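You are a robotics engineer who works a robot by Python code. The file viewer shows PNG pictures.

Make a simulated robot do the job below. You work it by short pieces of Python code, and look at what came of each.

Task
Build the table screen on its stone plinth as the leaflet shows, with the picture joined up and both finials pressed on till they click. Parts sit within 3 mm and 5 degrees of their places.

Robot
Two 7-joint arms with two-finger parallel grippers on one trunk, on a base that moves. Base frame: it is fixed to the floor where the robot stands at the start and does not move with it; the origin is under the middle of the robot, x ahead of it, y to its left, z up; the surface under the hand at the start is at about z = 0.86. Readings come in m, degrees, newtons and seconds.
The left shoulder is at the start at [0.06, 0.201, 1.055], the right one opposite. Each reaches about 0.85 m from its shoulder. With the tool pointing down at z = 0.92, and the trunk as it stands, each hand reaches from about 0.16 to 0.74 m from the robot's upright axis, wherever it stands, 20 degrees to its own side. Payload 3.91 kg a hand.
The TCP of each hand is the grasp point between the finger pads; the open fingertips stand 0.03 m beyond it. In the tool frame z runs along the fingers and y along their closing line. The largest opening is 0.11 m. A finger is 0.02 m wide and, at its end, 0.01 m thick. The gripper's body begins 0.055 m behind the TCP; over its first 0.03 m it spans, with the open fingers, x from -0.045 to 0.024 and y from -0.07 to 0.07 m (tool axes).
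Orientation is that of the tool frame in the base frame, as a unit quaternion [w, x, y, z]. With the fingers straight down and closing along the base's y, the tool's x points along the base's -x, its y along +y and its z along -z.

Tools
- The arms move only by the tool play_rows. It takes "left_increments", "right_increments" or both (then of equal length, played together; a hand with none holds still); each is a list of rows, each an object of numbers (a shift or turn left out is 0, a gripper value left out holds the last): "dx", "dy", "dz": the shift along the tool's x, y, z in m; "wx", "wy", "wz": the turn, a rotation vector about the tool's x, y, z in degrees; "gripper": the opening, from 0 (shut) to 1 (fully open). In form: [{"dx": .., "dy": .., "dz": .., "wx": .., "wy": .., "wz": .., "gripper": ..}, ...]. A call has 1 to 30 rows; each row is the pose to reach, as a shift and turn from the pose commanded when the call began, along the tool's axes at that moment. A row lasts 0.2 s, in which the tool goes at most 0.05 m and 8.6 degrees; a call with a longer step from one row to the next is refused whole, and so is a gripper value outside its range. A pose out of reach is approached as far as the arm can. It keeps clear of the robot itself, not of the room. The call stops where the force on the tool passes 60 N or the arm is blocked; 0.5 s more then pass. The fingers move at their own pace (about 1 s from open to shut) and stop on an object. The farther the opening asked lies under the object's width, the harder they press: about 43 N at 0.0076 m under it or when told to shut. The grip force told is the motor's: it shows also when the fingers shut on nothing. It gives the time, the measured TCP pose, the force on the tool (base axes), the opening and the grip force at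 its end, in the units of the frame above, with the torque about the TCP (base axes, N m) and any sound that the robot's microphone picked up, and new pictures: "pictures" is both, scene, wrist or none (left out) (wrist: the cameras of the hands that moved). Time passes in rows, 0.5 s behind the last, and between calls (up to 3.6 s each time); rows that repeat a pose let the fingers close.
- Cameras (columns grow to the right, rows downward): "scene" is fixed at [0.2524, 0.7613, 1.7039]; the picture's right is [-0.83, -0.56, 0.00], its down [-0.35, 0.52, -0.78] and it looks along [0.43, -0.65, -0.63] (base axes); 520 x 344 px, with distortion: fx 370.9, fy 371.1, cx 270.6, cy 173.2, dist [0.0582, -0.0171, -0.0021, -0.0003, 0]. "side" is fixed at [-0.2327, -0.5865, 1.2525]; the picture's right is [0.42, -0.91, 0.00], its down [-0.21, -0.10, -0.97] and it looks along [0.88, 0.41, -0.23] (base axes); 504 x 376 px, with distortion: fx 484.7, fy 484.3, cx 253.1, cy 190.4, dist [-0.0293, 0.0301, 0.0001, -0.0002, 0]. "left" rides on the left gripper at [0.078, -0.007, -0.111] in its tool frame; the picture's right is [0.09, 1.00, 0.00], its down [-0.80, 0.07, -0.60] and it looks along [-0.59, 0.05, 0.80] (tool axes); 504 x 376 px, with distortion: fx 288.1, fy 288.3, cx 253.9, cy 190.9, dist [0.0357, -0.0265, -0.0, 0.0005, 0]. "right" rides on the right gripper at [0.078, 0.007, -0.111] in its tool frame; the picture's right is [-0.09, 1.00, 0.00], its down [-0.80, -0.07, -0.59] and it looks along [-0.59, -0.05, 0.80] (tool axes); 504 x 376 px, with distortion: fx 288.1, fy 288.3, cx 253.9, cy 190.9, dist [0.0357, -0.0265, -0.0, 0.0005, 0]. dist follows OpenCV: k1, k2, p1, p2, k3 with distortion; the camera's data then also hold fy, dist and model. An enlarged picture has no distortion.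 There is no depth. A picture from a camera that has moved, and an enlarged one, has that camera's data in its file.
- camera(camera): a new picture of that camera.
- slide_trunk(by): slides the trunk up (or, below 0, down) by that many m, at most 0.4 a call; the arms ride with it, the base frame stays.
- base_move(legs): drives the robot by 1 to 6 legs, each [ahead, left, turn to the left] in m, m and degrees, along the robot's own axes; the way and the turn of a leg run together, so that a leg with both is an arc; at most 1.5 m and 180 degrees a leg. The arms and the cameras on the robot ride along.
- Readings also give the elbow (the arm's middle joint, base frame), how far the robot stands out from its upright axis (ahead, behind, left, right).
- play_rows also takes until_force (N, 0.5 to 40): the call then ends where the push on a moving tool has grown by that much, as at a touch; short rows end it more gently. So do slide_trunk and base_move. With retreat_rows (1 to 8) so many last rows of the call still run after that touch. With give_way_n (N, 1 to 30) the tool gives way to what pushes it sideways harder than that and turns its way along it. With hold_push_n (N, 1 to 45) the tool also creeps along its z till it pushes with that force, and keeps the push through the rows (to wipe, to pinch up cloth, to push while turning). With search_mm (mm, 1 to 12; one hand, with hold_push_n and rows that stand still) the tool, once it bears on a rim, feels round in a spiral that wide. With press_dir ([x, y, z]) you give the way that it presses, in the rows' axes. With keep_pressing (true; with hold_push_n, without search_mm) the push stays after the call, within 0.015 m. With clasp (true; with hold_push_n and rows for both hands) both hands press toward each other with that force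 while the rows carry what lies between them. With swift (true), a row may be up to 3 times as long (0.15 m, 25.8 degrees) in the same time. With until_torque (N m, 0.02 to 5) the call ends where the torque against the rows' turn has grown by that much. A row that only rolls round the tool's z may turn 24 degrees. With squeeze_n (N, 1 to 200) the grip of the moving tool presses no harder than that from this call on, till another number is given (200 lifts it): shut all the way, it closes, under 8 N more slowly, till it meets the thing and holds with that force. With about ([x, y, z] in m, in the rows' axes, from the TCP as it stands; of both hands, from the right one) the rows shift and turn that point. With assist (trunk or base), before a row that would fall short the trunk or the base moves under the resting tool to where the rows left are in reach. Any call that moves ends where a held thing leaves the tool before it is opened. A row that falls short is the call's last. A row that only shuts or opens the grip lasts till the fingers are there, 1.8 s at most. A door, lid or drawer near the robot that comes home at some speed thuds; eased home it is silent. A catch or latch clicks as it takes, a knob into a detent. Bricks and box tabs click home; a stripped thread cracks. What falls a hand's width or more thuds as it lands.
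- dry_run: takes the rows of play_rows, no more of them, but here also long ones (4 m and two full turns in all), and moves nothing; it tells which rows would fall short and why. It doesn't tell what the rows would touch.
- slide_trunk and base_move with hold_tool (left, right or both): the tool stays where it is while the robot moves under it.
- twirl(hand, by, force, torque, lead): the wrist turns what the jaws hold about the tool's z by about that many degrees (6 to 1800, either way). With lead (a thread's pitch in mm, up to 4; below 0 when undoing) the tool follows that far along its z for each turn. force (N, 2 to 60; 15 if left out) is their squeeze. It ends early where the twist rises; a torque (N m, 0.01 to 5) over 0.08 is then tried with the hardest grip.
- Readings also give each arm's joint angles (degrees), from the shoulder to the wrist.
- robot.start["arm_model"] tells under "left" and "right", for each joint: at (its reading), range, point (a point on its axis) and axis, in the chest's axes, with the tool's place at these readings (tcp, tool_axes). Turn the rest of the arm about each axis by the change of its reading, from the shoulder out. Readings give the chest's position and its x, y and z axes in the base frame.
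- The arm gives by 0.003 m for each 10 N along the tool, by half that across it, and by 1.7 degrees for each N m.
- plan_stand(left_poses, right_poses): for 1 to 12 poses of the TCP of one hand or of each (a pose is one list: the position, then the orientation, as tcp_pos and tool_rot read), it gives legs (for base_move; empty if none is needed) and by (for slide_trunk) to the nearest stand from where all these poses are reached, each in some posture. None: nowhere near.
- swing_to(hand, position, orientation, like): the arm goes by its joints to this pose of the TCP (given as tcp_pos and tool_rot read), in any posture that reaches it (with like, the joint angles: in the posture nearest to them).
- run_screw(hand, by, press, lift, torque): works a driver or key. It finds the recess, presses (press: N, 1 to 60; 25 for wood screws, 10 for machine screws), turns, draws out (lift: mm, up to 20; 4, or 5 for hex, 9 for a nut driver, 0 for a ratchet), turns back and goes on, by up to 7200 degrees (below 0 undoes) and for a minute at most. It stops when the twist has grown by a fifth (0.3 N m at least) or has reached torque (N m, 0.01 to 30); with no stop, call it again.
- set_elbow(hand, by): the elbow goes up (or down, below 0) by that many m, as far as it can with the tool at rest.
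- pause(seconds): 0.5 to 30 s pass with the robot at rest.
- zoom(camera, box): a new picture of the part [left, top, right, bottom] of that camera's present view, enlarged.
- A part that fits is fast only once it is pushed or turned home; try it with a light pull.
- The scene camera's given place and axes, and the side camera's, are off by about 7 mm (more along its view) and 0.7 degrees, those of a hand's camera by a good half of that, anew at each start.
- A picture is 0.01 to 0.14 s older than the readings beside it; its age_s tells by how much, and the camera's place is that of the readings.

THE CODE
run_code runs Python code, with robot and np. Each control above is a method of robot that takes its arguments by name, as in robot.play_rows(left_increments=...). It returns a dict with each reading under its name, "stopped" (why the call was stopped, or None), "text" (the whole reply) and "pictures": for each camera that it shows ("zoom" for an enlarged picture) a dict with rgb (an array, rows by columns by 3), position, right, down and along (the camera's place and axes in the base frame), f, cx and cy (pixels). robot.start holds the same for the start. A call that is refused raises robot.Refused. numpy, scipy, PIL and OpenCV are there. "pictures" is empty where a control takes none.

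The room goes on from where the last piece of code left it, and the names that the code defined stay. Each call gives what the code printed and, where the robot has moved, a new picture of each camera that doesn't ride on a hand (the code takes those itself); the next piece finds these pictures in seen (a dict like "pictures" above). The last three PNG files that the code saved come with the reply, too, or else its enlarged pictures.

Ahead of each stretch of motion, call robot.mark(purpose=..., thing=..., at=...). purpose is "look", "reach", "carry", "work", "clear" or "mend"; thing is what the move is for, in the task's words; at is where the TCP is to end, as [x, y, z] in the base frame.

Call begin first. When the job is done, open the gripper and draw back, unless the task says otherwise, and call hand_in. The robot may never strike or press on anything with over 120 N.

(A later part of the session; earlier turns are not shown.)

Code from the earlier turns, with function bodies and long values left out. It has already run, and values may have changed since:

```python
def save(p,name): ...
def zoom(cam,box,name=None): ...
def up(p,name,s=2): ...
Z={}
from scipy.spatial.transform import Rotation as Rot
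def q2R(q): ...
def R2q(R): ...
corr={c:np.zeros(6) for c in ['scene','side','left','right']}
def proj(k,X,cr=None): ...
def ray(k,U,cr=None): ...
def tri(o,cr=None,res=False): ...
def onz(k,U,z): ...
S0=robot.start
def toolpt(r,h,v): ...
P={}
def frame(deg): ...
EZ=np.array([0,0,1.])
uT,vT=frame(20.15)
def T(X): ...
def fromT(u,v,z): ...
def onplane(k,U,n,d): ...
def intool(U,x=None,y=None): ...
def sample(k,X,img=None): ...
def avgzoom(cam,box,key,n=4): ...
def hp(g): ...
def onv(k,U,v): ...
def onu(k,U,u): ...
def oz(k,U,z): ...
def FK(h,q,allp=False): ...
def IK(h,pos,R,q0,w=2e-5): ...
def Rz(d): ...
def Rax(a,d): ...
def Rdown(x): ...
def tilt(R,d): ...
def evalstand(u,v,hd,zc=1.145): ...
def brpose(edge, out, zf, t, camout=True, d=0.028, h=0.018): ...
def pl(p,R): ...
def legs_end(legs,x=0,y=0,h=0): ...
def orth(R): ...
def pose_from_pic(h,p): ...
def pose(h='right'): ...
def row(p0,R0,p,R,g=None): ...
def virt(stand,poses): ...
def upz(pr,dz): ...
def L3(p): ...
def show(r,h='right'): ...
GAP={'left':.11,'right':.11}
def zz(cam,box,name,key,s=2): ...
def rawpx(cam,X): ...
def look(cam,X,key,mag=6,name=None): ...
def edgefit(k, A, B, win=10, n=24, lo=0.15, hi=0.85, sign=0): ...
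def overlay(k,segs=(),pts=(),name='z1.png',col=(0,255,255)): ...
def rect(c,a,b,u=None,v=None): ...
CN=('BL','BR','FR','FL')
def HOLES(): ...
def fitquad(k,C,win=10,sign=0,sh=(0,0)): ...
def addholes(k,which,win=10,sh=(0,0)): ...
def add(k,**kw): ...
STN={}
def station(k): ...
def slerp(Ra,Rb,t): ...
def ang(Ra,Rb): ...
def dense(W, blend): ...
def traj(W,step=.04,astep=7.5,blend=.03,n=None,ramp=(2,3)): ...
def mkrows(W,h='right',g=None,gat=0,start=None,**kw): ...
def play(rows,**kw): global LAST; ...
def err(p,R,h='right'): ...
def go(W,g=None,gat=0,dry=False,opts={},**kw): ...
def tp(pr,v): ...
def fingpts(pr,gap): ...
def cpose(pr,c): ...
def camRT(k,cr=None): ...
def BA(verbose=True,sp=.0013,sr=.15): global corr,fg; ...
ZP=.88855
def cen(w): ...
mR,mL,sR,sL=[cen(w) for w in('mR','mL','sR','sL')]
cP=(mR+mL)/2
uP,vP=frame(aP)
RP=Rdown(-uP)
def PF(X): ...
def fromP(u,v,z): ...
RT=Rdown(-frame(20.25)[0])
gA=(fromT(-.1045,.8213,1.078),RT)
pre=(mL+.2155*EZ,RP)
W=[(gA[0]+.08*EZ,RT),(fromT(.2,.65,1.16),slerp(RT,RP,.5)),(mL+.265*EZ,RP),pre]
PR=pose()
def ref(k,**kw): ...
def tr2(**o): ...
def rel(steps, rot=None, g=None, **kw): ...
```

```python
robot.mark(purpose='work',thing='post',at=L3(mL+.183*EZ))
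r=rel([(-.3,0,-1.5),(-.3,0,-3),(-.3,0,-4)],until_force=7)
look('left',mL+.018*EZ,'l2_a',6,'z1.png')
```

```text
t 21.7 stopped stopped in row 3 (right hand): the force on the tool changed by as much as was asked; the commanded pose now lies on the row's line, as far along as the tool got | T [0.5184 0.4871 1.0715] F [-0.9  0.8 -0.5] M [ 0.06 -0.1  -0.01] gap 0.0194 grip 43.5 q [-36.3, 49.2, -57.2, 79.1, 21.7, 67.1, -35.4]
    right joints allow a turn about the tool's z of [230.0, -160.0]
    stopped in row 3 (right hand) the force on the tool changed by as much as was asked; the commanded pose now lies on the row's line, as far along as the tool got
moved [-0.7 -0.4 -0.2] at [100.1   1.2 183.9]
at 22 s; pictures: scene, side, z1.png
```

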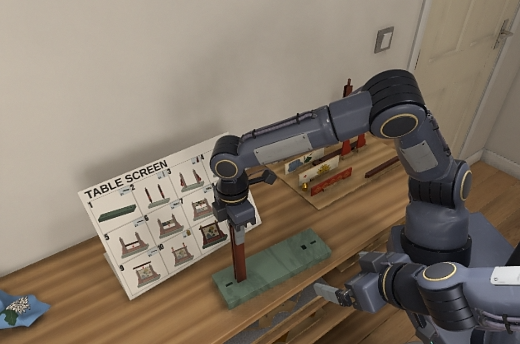

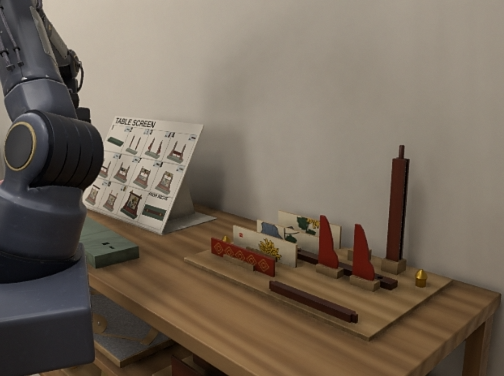

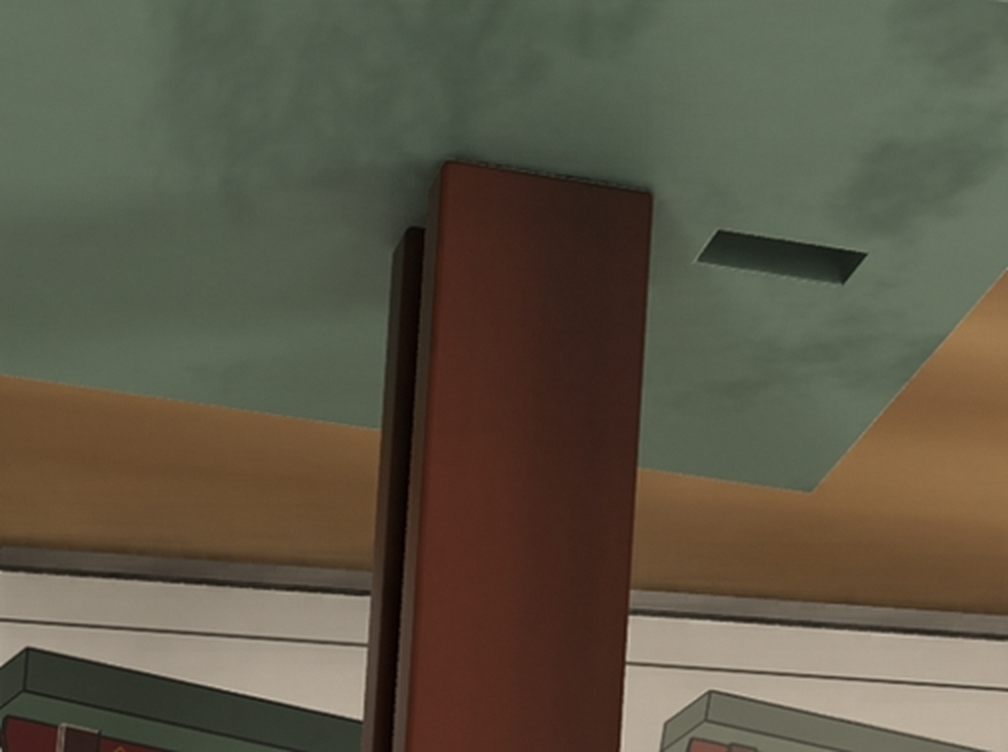

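```python
def show(r,h='right'):
    print('t',r.get('t'),'stopped',r['stopped'],'| F',T(r[h+'_force']).round(1),'M',T(r[h+'_ft_torque']).round(2),'gap',r[h+'_finger_gap'],'grip',r[h+'_grip_force'],'q',r[h+'_joint angles'],'elbow',T(r[h+'_elbow']).round(3),r['trunk travel left (down, up)'])
    for k in r:
        if k not in S0 and 'joints allow' not in k and 'stopped in' not in k and 'left_mean' not in k: print('   ',k,r[k])
def go(W,g=None,gat=0,dry=False,opts={},pre=None,post=None,**kw):
    rows,tr=mkrows(W,g=g,gat=gat,**kw); st=kw.get('start') or pose()
    if pre is not None: rows=[dict(gripper=pre/.11)]+rows; tr=[st]+tr
    if post is not None: rows=rows+[dict(rows[-1],gripper=post/.11)]; tr=tr+[tr[-1]]
    txt=robot.dry_run(right_increments=(rows[::-1][::(len(rows)+29)//30])[::-1])['text']
    if dry or 'every row' not in txt: print('NOT MOVED',len(rows),'rows',txt); return
    r=play(rows[:30],**opts); i=30
    while i<len(rows) and not r['stopped']:
        p0,R0=tr[i-1]; r=play([row(p0,R0,p,R,rw.get('gripper')) for (p,R),rw in zip(tr[i:i+30],rows[i:i+30])],**opts); i+=30
    err(*W[-1]); return r
robot.mark(purpose='reach',thing='second post',at=L3(fromT(-.1842,.8212,1.078)))
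p0,R0=pose()
preB=(fromT(-.1842,.820,1.162),RT)
r=go([(p0+.115*EZ,R0),(fromT(-.08,.765,1.185),RT),preB],pre=.044,blend=[.04,.05])
STN['r5']=pose(); X=P['postB_tip']
look('side',X+.02*EZ,'sd_b',6); look('right',X+.01*EZ-.01*uT,'r5_a',3.5)
pp=fingpts(STN['r5'],GAP['right'])+[P[n] for n in('postB_tip','postB_FL','postB_FR')]
for k,n in (('sd_b','z1.png'),('r5_a','z2.png')): overlay(k,pts=proj(k,np.array(pp)),name=n); print(proj(k,np.array(pp)).round(0).tolist())
zz('right',[230,0,480,186],'z3.png','r5_b')
```

```text
t 28.6 stopped None | F [ 0.1 -0.4  0.2] M [-0.04 -0.02 -0.02] gap 0.0442 grip 0.1 q [-77.0, -46.0, -108.3, 17.1, -60.9, 106.5, -107.8] elbow [-0.093  0.529  1.281] [-0.584, 0.006]
pose [-0.1843  0.8165  1.164 ] err mm [-0.1  -3.54  1.98] deg [-0.21  0.11 -0.15]
[[467.0, 458.0], [613.0, 429.0], [353.0, 446.0], [501.0, 418.0], [494.0, 504.0], [379.0, 665.0], [525.0, 684.0]]
[[865.0, 356.0], [265.0, 402.0], [867.0, 574.0], [309.0, 614.0], [523.0, 431.0], [645.0, 415.0], [626.0, 162.0]]
at 29 s; pictures: scene, side, z1.png, z2.png, z3.png
```

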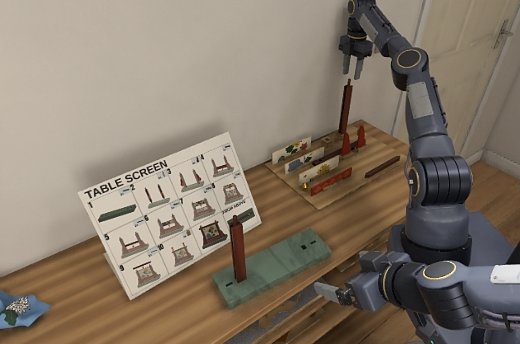

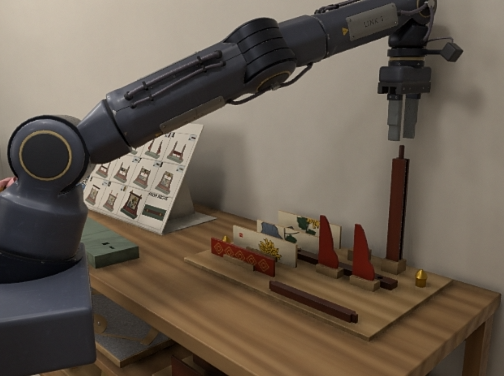

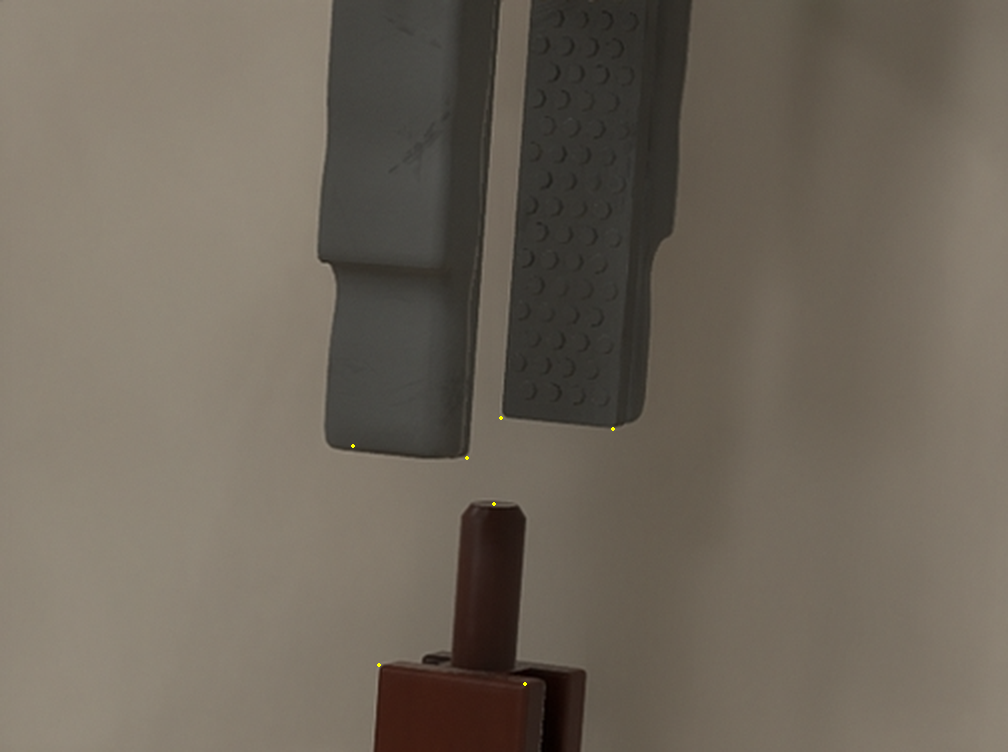

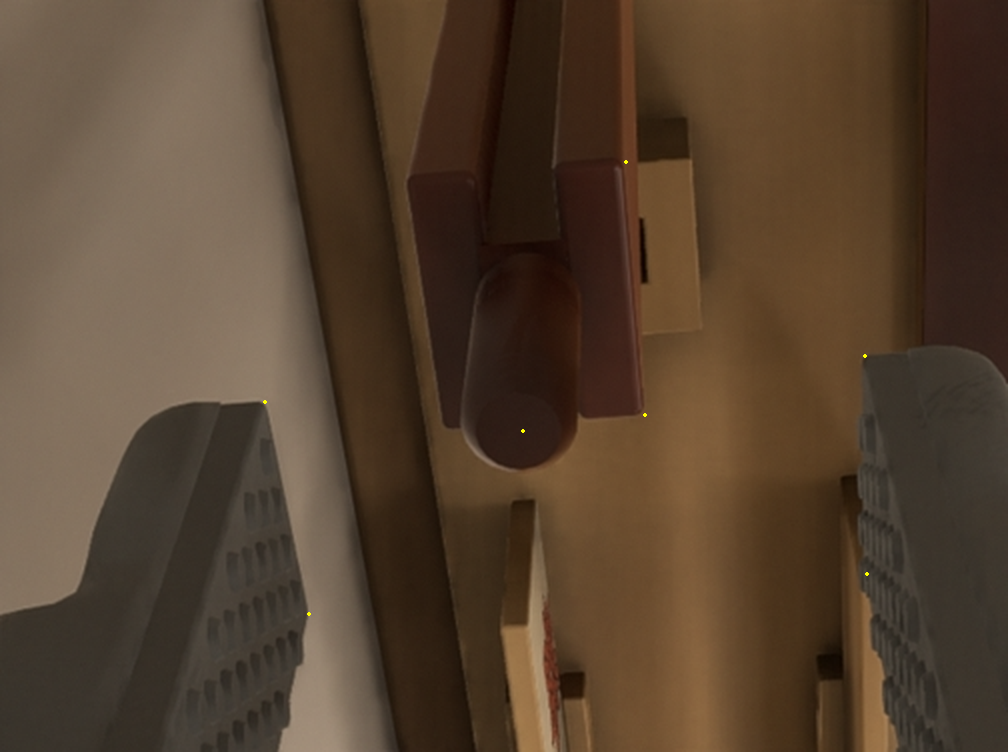

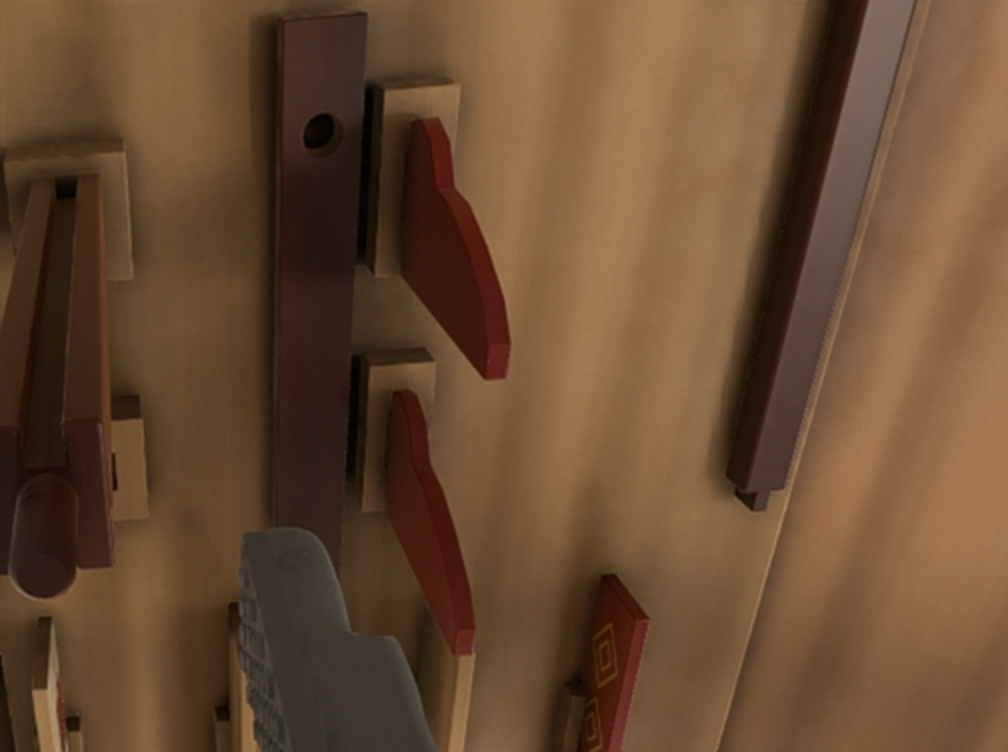

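```python
gB=(fromT(-.1842,.8211,1.078),RT)
r=go([(gB[0]+.05*EZ,RT),gB],step=.025,post=0)
```

```text
t 31.3 stopped None | F [0.  0.  0.2] M [-0.03  0.03  0.01] gap 0.0193 grip 43.3 q [-69.1, -50.6, -106.2, 34.0, -59.8, 94.5, -100.3] elbow [-0.126  0.513  1.259] [-0.584, 0.006]
pose [-0.1855  0.8215  1.0775] err mm [-1.34  0.44 -0.55] deg [ 0.11 -0.25 -0.11]
at 31 s; pictures: scene, side
```

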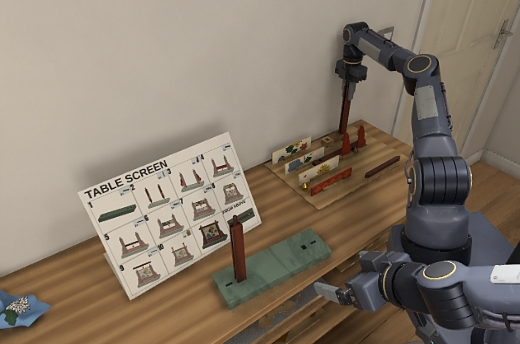

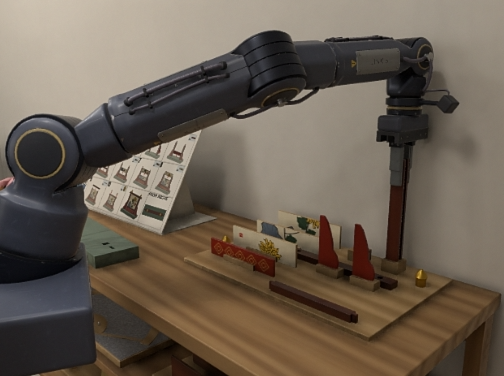

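```python
robot.mark(purpose='carry',thing='second post',at=L3(mR+.185*EZ))
pre=(mR+.2145*EZ,RP)
W=[(gB[0]+.078*EZ,RT),(fromT(.14,.69,1.16),slerp(RT,RP,.5)),(mR+.26*EZ,RP),pre]
r=go(W,start=gB,blend=[.035,.12,.03],ramp=(3,4))
STN['r6']=pose()
look('left',mR+.018*EZ,'l2_a',6,'z1.png'); look('scene',mR+.018*EZ,'sc_b',6,'z2.png'); look('side',mR+.018*EZ,'sd_b',6,'z3.png'); look('right',mR+.018*EZ,'r6_a',3)
```

```text
t 36.8 stopped None | F [-0.1 -0.5 -0.4] M [-0.01 -0.02  0.03] gap 0.0193 grip 43.1 q [-49.4, 6.9, -56.1, 116.0, -16.6, 59.1, -16.9] elbow [0.072 0.366 1.469] [-0.584, 0.006]
pose [0.3191 0.4666 1.1012] err mm [-1.46  0.01 -1.86] deg [ 0.2  -0.12  0.03]
at 37 s; pictures: scene, side, z1.png, z2.png, z3.png
```

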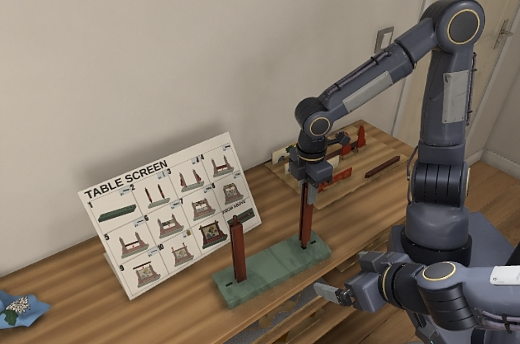

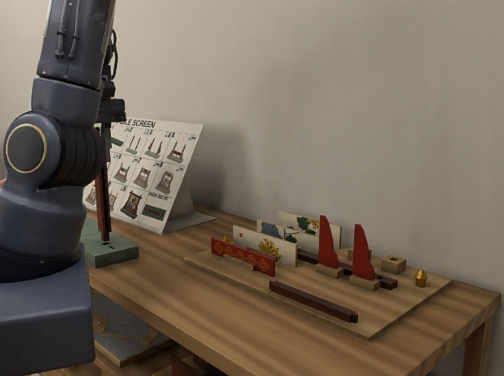

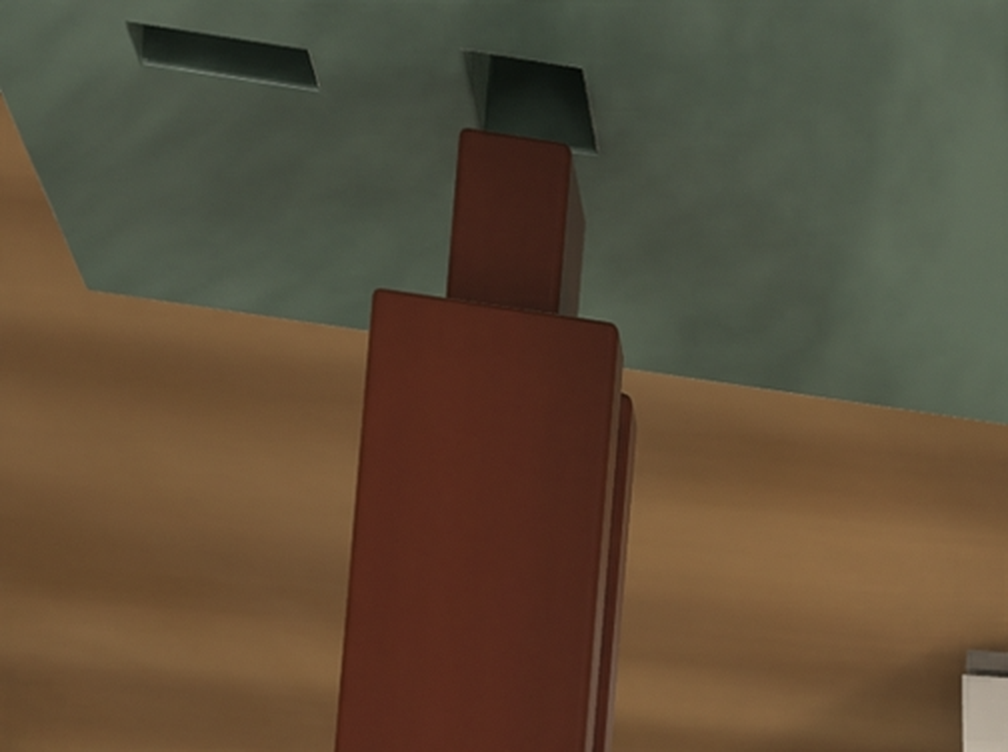

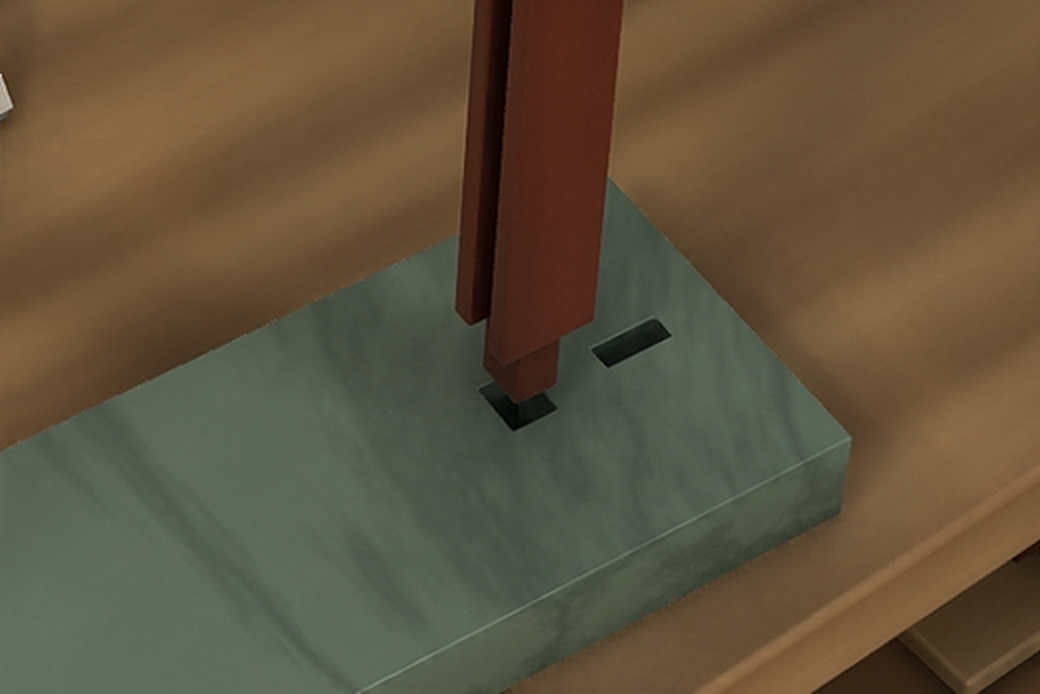

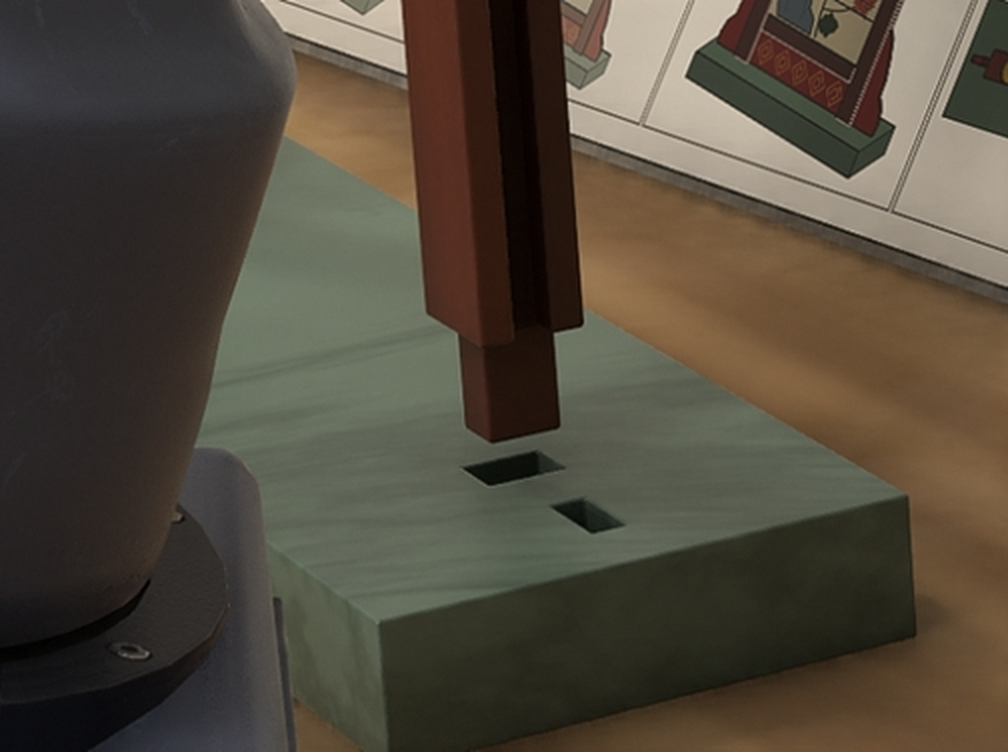

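```python
ref('l2_a',mR_FR=(463,50),mR_FL=(582,68),mR_BL=(599,156),sR_FR=(126,21),sR_BL=(320,91))
ref('sc_b',mR_FL=(514,431),mR_FR=(557,407),mR_BL=(477,391),sR_FL=(608,367),sR_FR=(672,336))
ref('sd_b',mR_FL=(461,467),mR_FR=(487,487),mR_BR=(566,467),mR_BL=(539,450))
a=tr2(l2_a=(571,145),sc_b=(517,405),sd_b=(466,426));b=tr2(l2_a=(461,127),sc_b=(556,383),sd_b=(491,443))
tr2(l2_a=(617,323),sc_b=(506,366),sd_b=(426,314));tr2(l2_a=(373,288),sc_b=(593,320),sd_b=(480,348))
print(PF(onz('sd_b',(560,427),b[2]))*1000)
for k in CN: print(k,PF(P['mR_'+k])*1000)
```

```text
l2_a shift [-3.   8.7] spread [0.3 0.5]
sc_b shift [ 0.9 -0.2] spread [0.7 1.2]
sd_b shift [ 0.5 -0.9] spread [1.6 0.9]
   [-94.45  -6.44   8.03] [0.14, 0.26, 0.2]
   [-106.     -6.22    7.94] [0.09, 0.16, 0.08]
   [-87.73  -9.64  28.89] [0.27, 0.27, 0.14]
   [-112.91   -9.43   28.93] [0.2, 0.3, 0.3]
[-105.7325    7.0809    7.9419]
BL [-93.4844   7.3425  -0.0034]
BR [-106.3144    7.1511    0.1008]
FR [-106.227    -7.3854   -0.    ]
FL [-93.6131  -7.2824  -0.0318]
at 37 s; pictures: none, as the robot has not moved
```

```python
r=rel([(.35,-.45,-z) for z in (3,5.5,7.5,9.5,12.5,17,21,25,28,30,32,34,35)],until_force=7)
look('left',mR+.018*EZ,'l2_a',6,'z1.png')
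```

```text
t 39.8 stopped stopped in row 12 (right hand): the force on the tool changed by as much as was asked; the commanded pose now lies on the row's line, as far along as the tool got | F [-0.4  0.1 -0.1] M [ 0.03 -0.07  0.01] gap 0.0193 grip 43.5 q [-47.6, 12.4, -58.4, 118.3, -11.8, 52.5, -21.8] elbow [0.104 0.352 1.47 ] [-0.585, 0.005]
moved [  1.3   0.6 -29.1] at [-100.     0.8  183.6]
at 40 s; pictures: scene, side, z1.png
```

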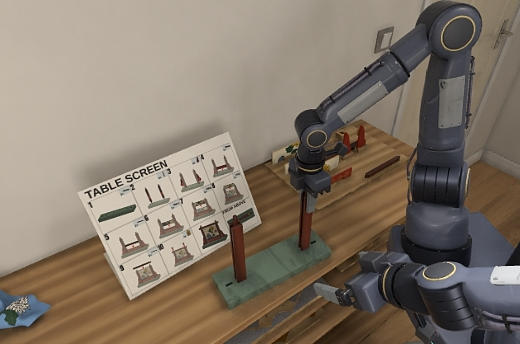

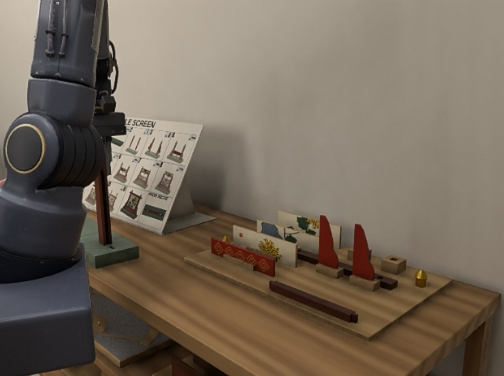

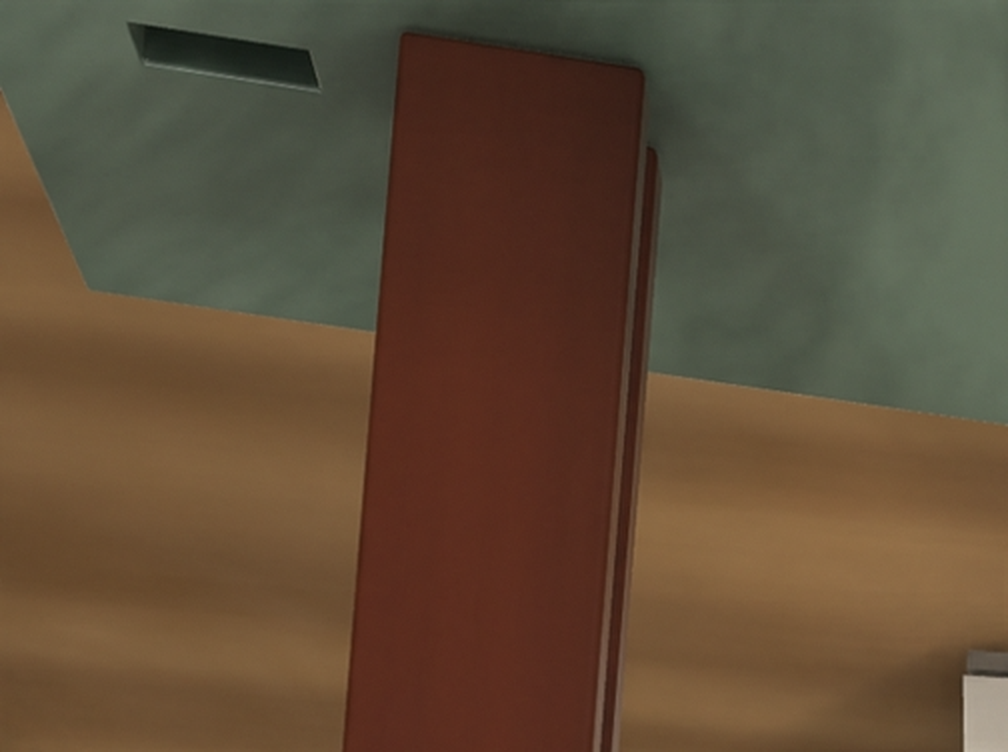

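```python
def tT(**o):
    X,res=tri(o,res=True); print('  ',(T(X)*1000).round(2),[float(a) for a in res]); return X
print('br2'); tT(sd_br=(391,100),sc_br=(643,130),r5_b=(507,378));tT(sd_br=(419,107),sc_br=(662,122),r5_b=(510,342));tT(sd_br=(430,102),r5_b=(489,345));tT(sd_br=(374,461),sc_br=(602,389));tT(sd_br=(521,506),sc_br=(693,346))
print('br1'); tT(sd_br=(144,37),sc_br=(462,214),r5_b=(473,652));tT(sd_br=(171,44),sc_br=(483,205),r5_b=(475,628));tT(sd_br=(133,378),sc_br=(430,474));tT(sd_br=(262,420),sc_br=(527,427))
print([oz('r5_b',U,.985) for U in [(507,378),(486,380),(473,652),(455,654)]],[oz('r2_b',U,.985) for U in [(430,475),(403,476)]])
print('outline'); 
for U in [(374,461),(391,100),(419,107),(440,145),(460,200),(474,260),(483,320),(485,362),(500,385),(518,412),(529,460),(521,506),(425,479),(487,499)]: print(U,onv('sd_br',U,.7130))
pr2=cpose(STN['r2'],corr['r2'])
def intool(k,pr,U,ax,val):
    n=pr[1][:,ax]; return pr[1].T@(onplane(k,U,n,n@pr[0]+val)-pr[0])
print('box',[intool('sc_a',pr2,U,0,-.045) for U in [(414,88),(495,121)]],intool('sc_a',pr2,(540,105),0,-.0235))
for y in (-.01,.007,.025): print('cam',y,[intool('sd_cam',pr2,U,1,y).round(3) for U in [(829,425),(770,510),(760,362),(650,440),(712,503),(708,357),(765,428)]])
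look('scene',tp(pose(),[.04,0,-.1]),'sc_g',5,'z1.png'); look('left',tp(pose(),[.0,0,-.03]),'l2_g',3,'z2.png')
```

```text
br2
   [-157.9   714.08  985.31] [0.56, 0.53, 0.29]
   [-166.51  714.13  985.17] [0.67, 0.42, 0.48]
   [-166.2   719.14  984.97] [0.41, 0.41]
   [-158.35  713.22  885.92] [0.23, 0.23]
   [-202.05  713.17  886.21] [0.62, 0.62]
br1
   [-78.2  714.39 984.89] [0.45, 0.6, 0.83]
   [-86.87 714.52 984.92] [0.1, 0.16, 0.2]
   [-78.56 713.34 886.23] [0.01, 0.01]
   [-122.46  712.87  886.59] [0.21, 0.21]
[array([-0.1581,  0.714 ,  0.985 ]), array([-0.1581,  0.7191,  0.985 ]), array([-0.0792,  0.7142,  0.985 ]), array([-0.0789,  0.7193,  0.985 ])] [array([-0.0783,  0.7134,  0.985 ]), array([-0.0786,  0.7188,  0.985 ])]
outline
(374, 461) [-0.1584  0.713   0.8858]
(391, 100) [-0.1581  0.713   0.9853]
(419, 107) [-0.1665  0.713   0.9853]
(440, 145) [-0.1732  0.713   0.9767]
(460, 200) [-0.1799  0.713   0.9636]
(474, 260) [-0.1849  0.713   0.9487]
(483, 320) [-0.1885  0.713   0.9335]
(485, 362) [-0.1897  0.713   0.9225]
(500, 385) [-0.1944  0.713   0.9176]
(518, 412) [-0.2     0.713   0.9119]
(529, 460) [-0.204  0.713  0.9  ]
(521, 506) [-0.2025  0.713   0.887 ]
(425, 479) [-0.1741  0.713   0.8855]
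(487, 499) [-0.1926  0.713   0.8858]
box [array([-0.045 , -0.0137, -0.0606]), array([-0.045 ,  0.0183, -0.0615])] [-0.0235  0.0139 -0.0594]
cam -0.01 [array([ 0.096, -0.01 , -0.127]), array([ 0.084, -0.01 , -0.109]), array([ 0.079, -0.01 , -0.14 ]), array([ 0.054, -0.01 , -0.125]), array([ 0.07 , -0.01 , -0.111]), array([ 0.067, -0.01 , -0.142]), array([ 0.081, -0.01 , -0.127])]
cam 0.007 [array([ 0.105,  0.007, -0.126]), array([ 0.093,  0.007, -0.109]), array([ 0.088,  0.007, -0.139]), array([ 0.063,  0.007, -0.124]), array([ 0.079,  0.007, -0.11 ]), array([ 0.076,  0.007, -0.141]), array([ 0.09 ,  0.007, -0.126])]
cam 0.025 [array([ 0.114,  0.025, -0.125]), array([ 0.102,  0.025, -0.108]), array([ 0.097,  0.025, -0.138]), array([ 0.073,  0.025, -0.123]), array([ 0.089,  0.025, -0.11 ]), array([ 0.086,  0.025, -0.14 ]), array([ 0.1  ,  0.025, -0.125])]
at 40 s; pictures: z1.png, z2.png
```

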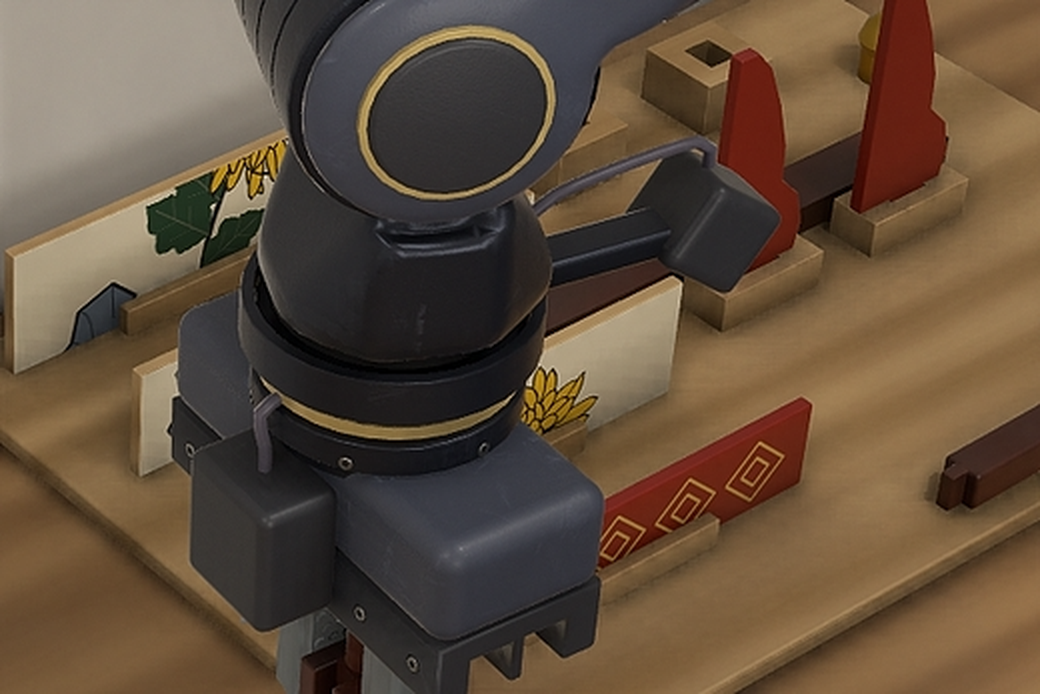

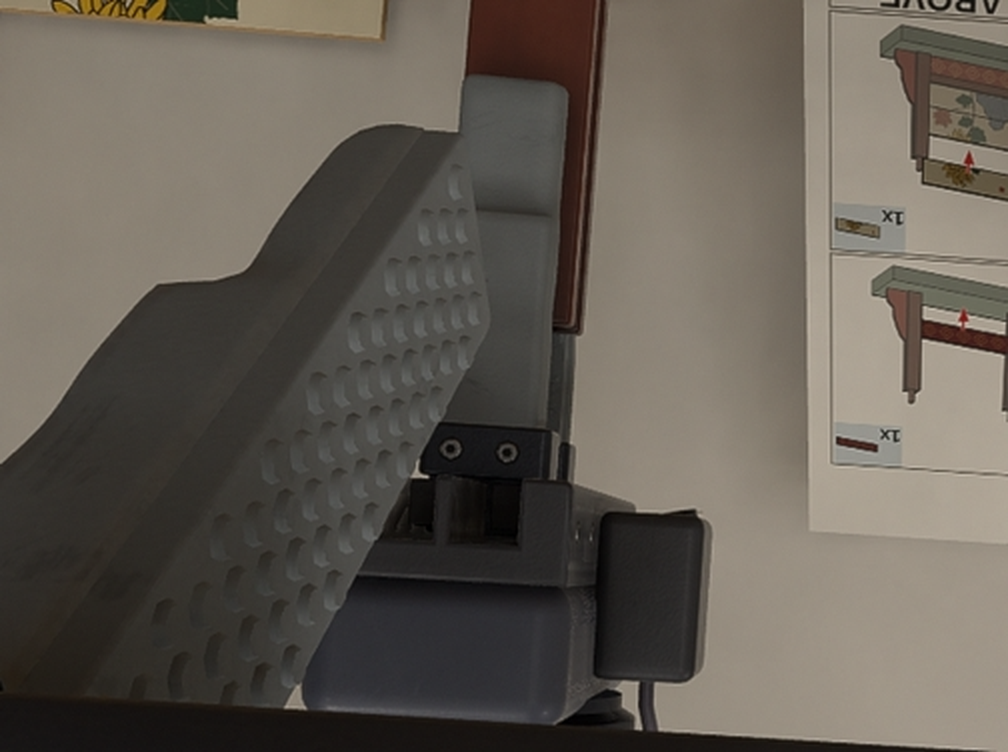

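```python
uT2,vT2=frame(20.25)
b2=brpose(fromT(-.1582,.7164,0),-uT2,.8858,22); b1=brpose(fromT(-.0784,.7166,0),-uT2,.8858,22)
def back(pr,d): return (pr[0]-d*pr[1][:,2],pr[1])
robot.mark(purpose='reach',thing='side bracket',at=L3(b2[0]))
p0,R0=pose()
r=go([(p0+.115*EZ,R0),(fromT(.05,.62,1.17),slerp(R0,b2[1],.5)),back(b2,.15),back(b2,.02)],pre=.03,blend=[.04,.1,.05])
STN['r7']=pose()
def brsegs(edge,out,zf,dz=0):
    o=[(0,0),(0,.0995),(.0085,.0995),(.015,.091),(.0217,.078),(.0267,.063),(.0303,.048),(.0315,.0367),(.042,.026),(.0458,.014),(.044,0),(0,0)]
    n=np.cross(out,EZ); S=[]
    for s in(-1,1):
        pts=[np.array([edge[0],edge[1],zf])+a*out+b*EZ+s*.0028*n for a,b in o]; S+=list(zip(pts[:-1],pts[1:]))
    return S
look('right',b2[0]-.015*EZ,'r7_a',3.5)
overlay('r7_a',segs=brsegs(fromT(-.1582,.7164,0),-uT2,.8858),pts=proj('r7_a',np.array(fingpts(STN['r7'],GAP['right']))),name='z1.png')
look('scene',cP+.2*EZ,'sc_t',3.5,'z2.png')
```

```text
t 46.1 stopped None | F [ 0.4 -0.   0.1] M [ 0.01 -0.01 -0.01] gap 0.0307 grip 0.1 q [-44.8, -72.7, -82.0, 57.0, -62.6, 90.6, -101.0] elbow [-0.23   0.408  1.155] [-0.585, 0.005]
pose [-0.2075  0.7157  0.9473] err mm [-2.58 -0.62 -2.91] deg [0.07 0.18 0.2 ]
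at 46 s; pictures: scene, side, z1.png, z2.png
```

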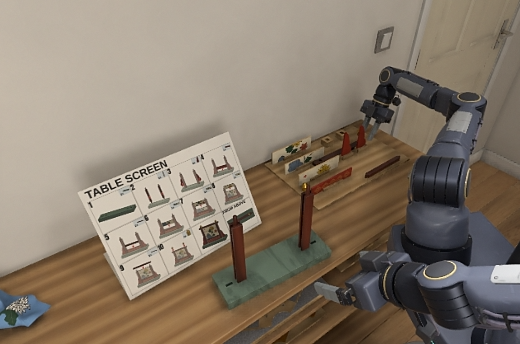

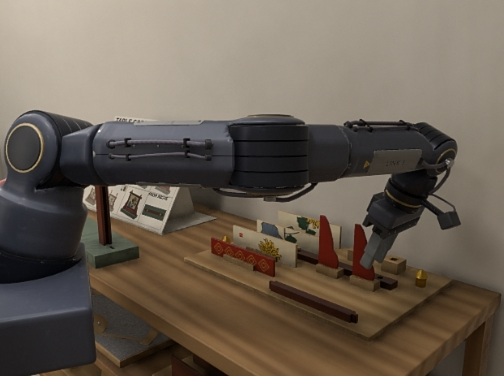

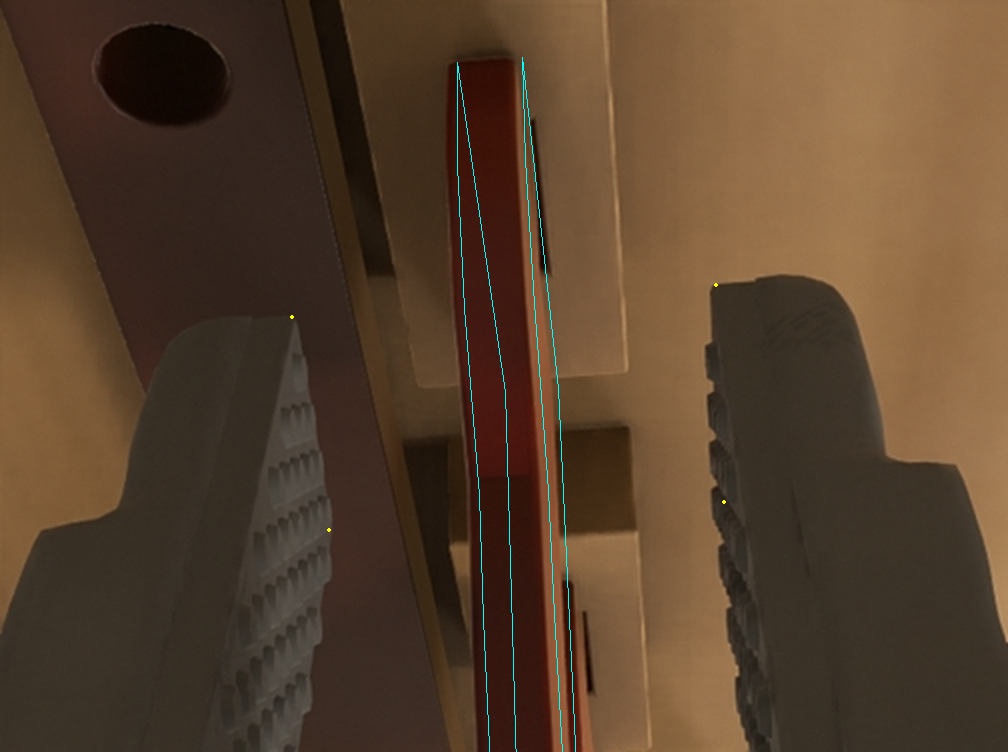

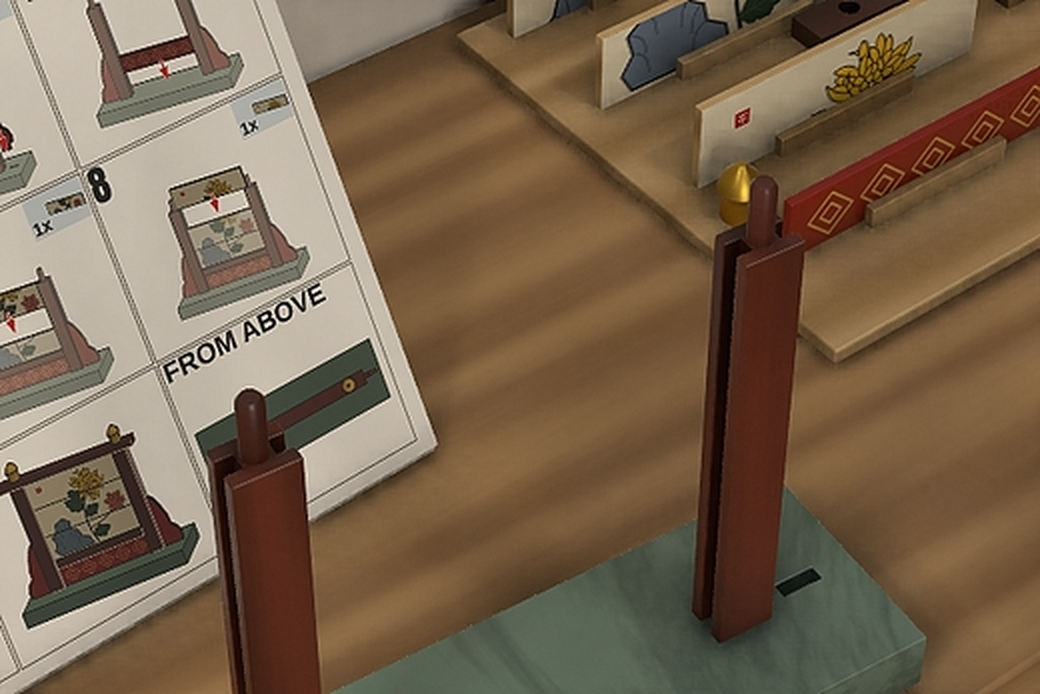

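```python
g2=(b2[0]+.0007*vT,b2[1])
r=go([g2],step=.015,post=0,ramp=(1,2))
look('side',b2[0],'sd_b',4,'z1.png')
```

```text
t 48.0 stopped None | F [-0.4 -0.6  0.5] M [0.03 0.04 0.02] gap 0.0049 grip 43.0 q [-44.7, -72.8, -84.5, 59.6, -61.3, 87.3, -99.3] elbow [-0.228  0.408  1.158] [-0.585, 0.005]
pose [-0.1952  0.7161  0.9326] err mm [ 2.22 -0.91  0.94] deg [ 0.09  0.18 -0.32]
at 48 s; pictures: scene, side, z1.png
```

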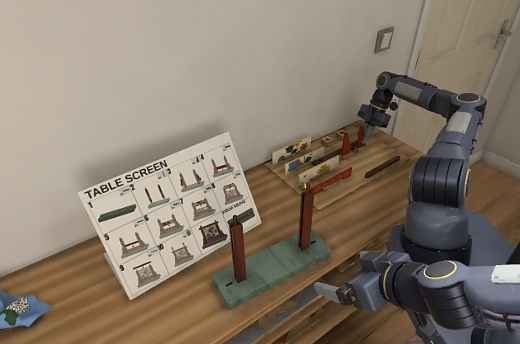

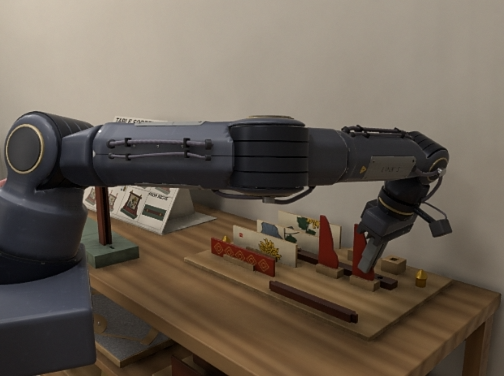

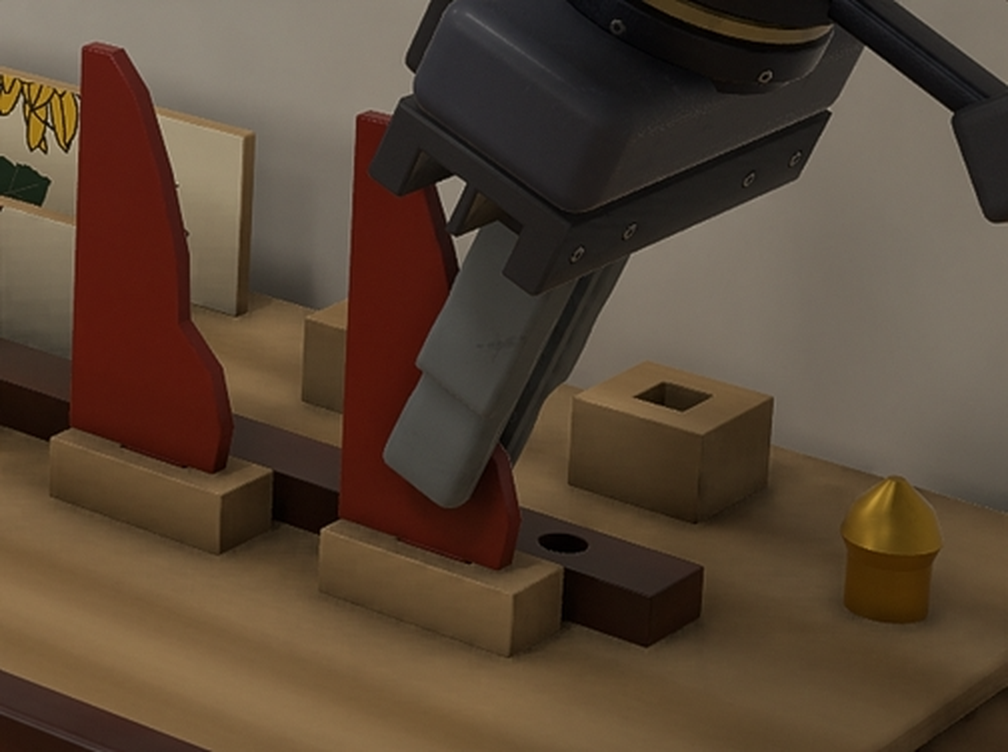

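```python
bR=brpose(fromP(-.1077,0,0),-uP,ZP,22)
robot.mark(purpose='carry',thing='side bracket',at=L3(bR[0]))
st=((pose()[0]+g2[0])/2,g2[1])
pre=(bR[0]-.012*uP+.021*EZ,bR[1])
W=[(st[0]+.07*EZ,st[1]),(fromT(-.04,.58,1.01),slerp(st[1],bR[1],.5)),(pre[0]-.06*uP+.025*EZ,bR[1]),pre]
r=go(W,start=st,blend=[.035,.08,.04],ramp=(3,4))
STN['r8']=pose()
look('left',sR+.03*EZ+.01*uP,'l2_a',4,'z1.png'); look('scene',sR+.04*EZ+.01*uP,'sc_b',6,'z2.png'); look('side',sR+.06*EZ+.01*uP,'sd_b',5,'z3.png')
```

```text
t 53.0 stopped None | F [-0.4 -0.5 -0.5] M [ 0.    0.01 -0.01] gap 0.0049 grip 43.4 q [-84.0, -32.9, -106.4, 143.2, -92.6, 30.4, 30.4] elbow [-0.046  0.512  1.343] [-0.585, 0.005]
pose [0.2633 0.4622 0.955 ] err mm [ 1.56  1.05 -0.34] deg [-0.05 -0.25  0.16]
at 53 s; pictures: scene, side, z1.png, z2.png, z3.png
```

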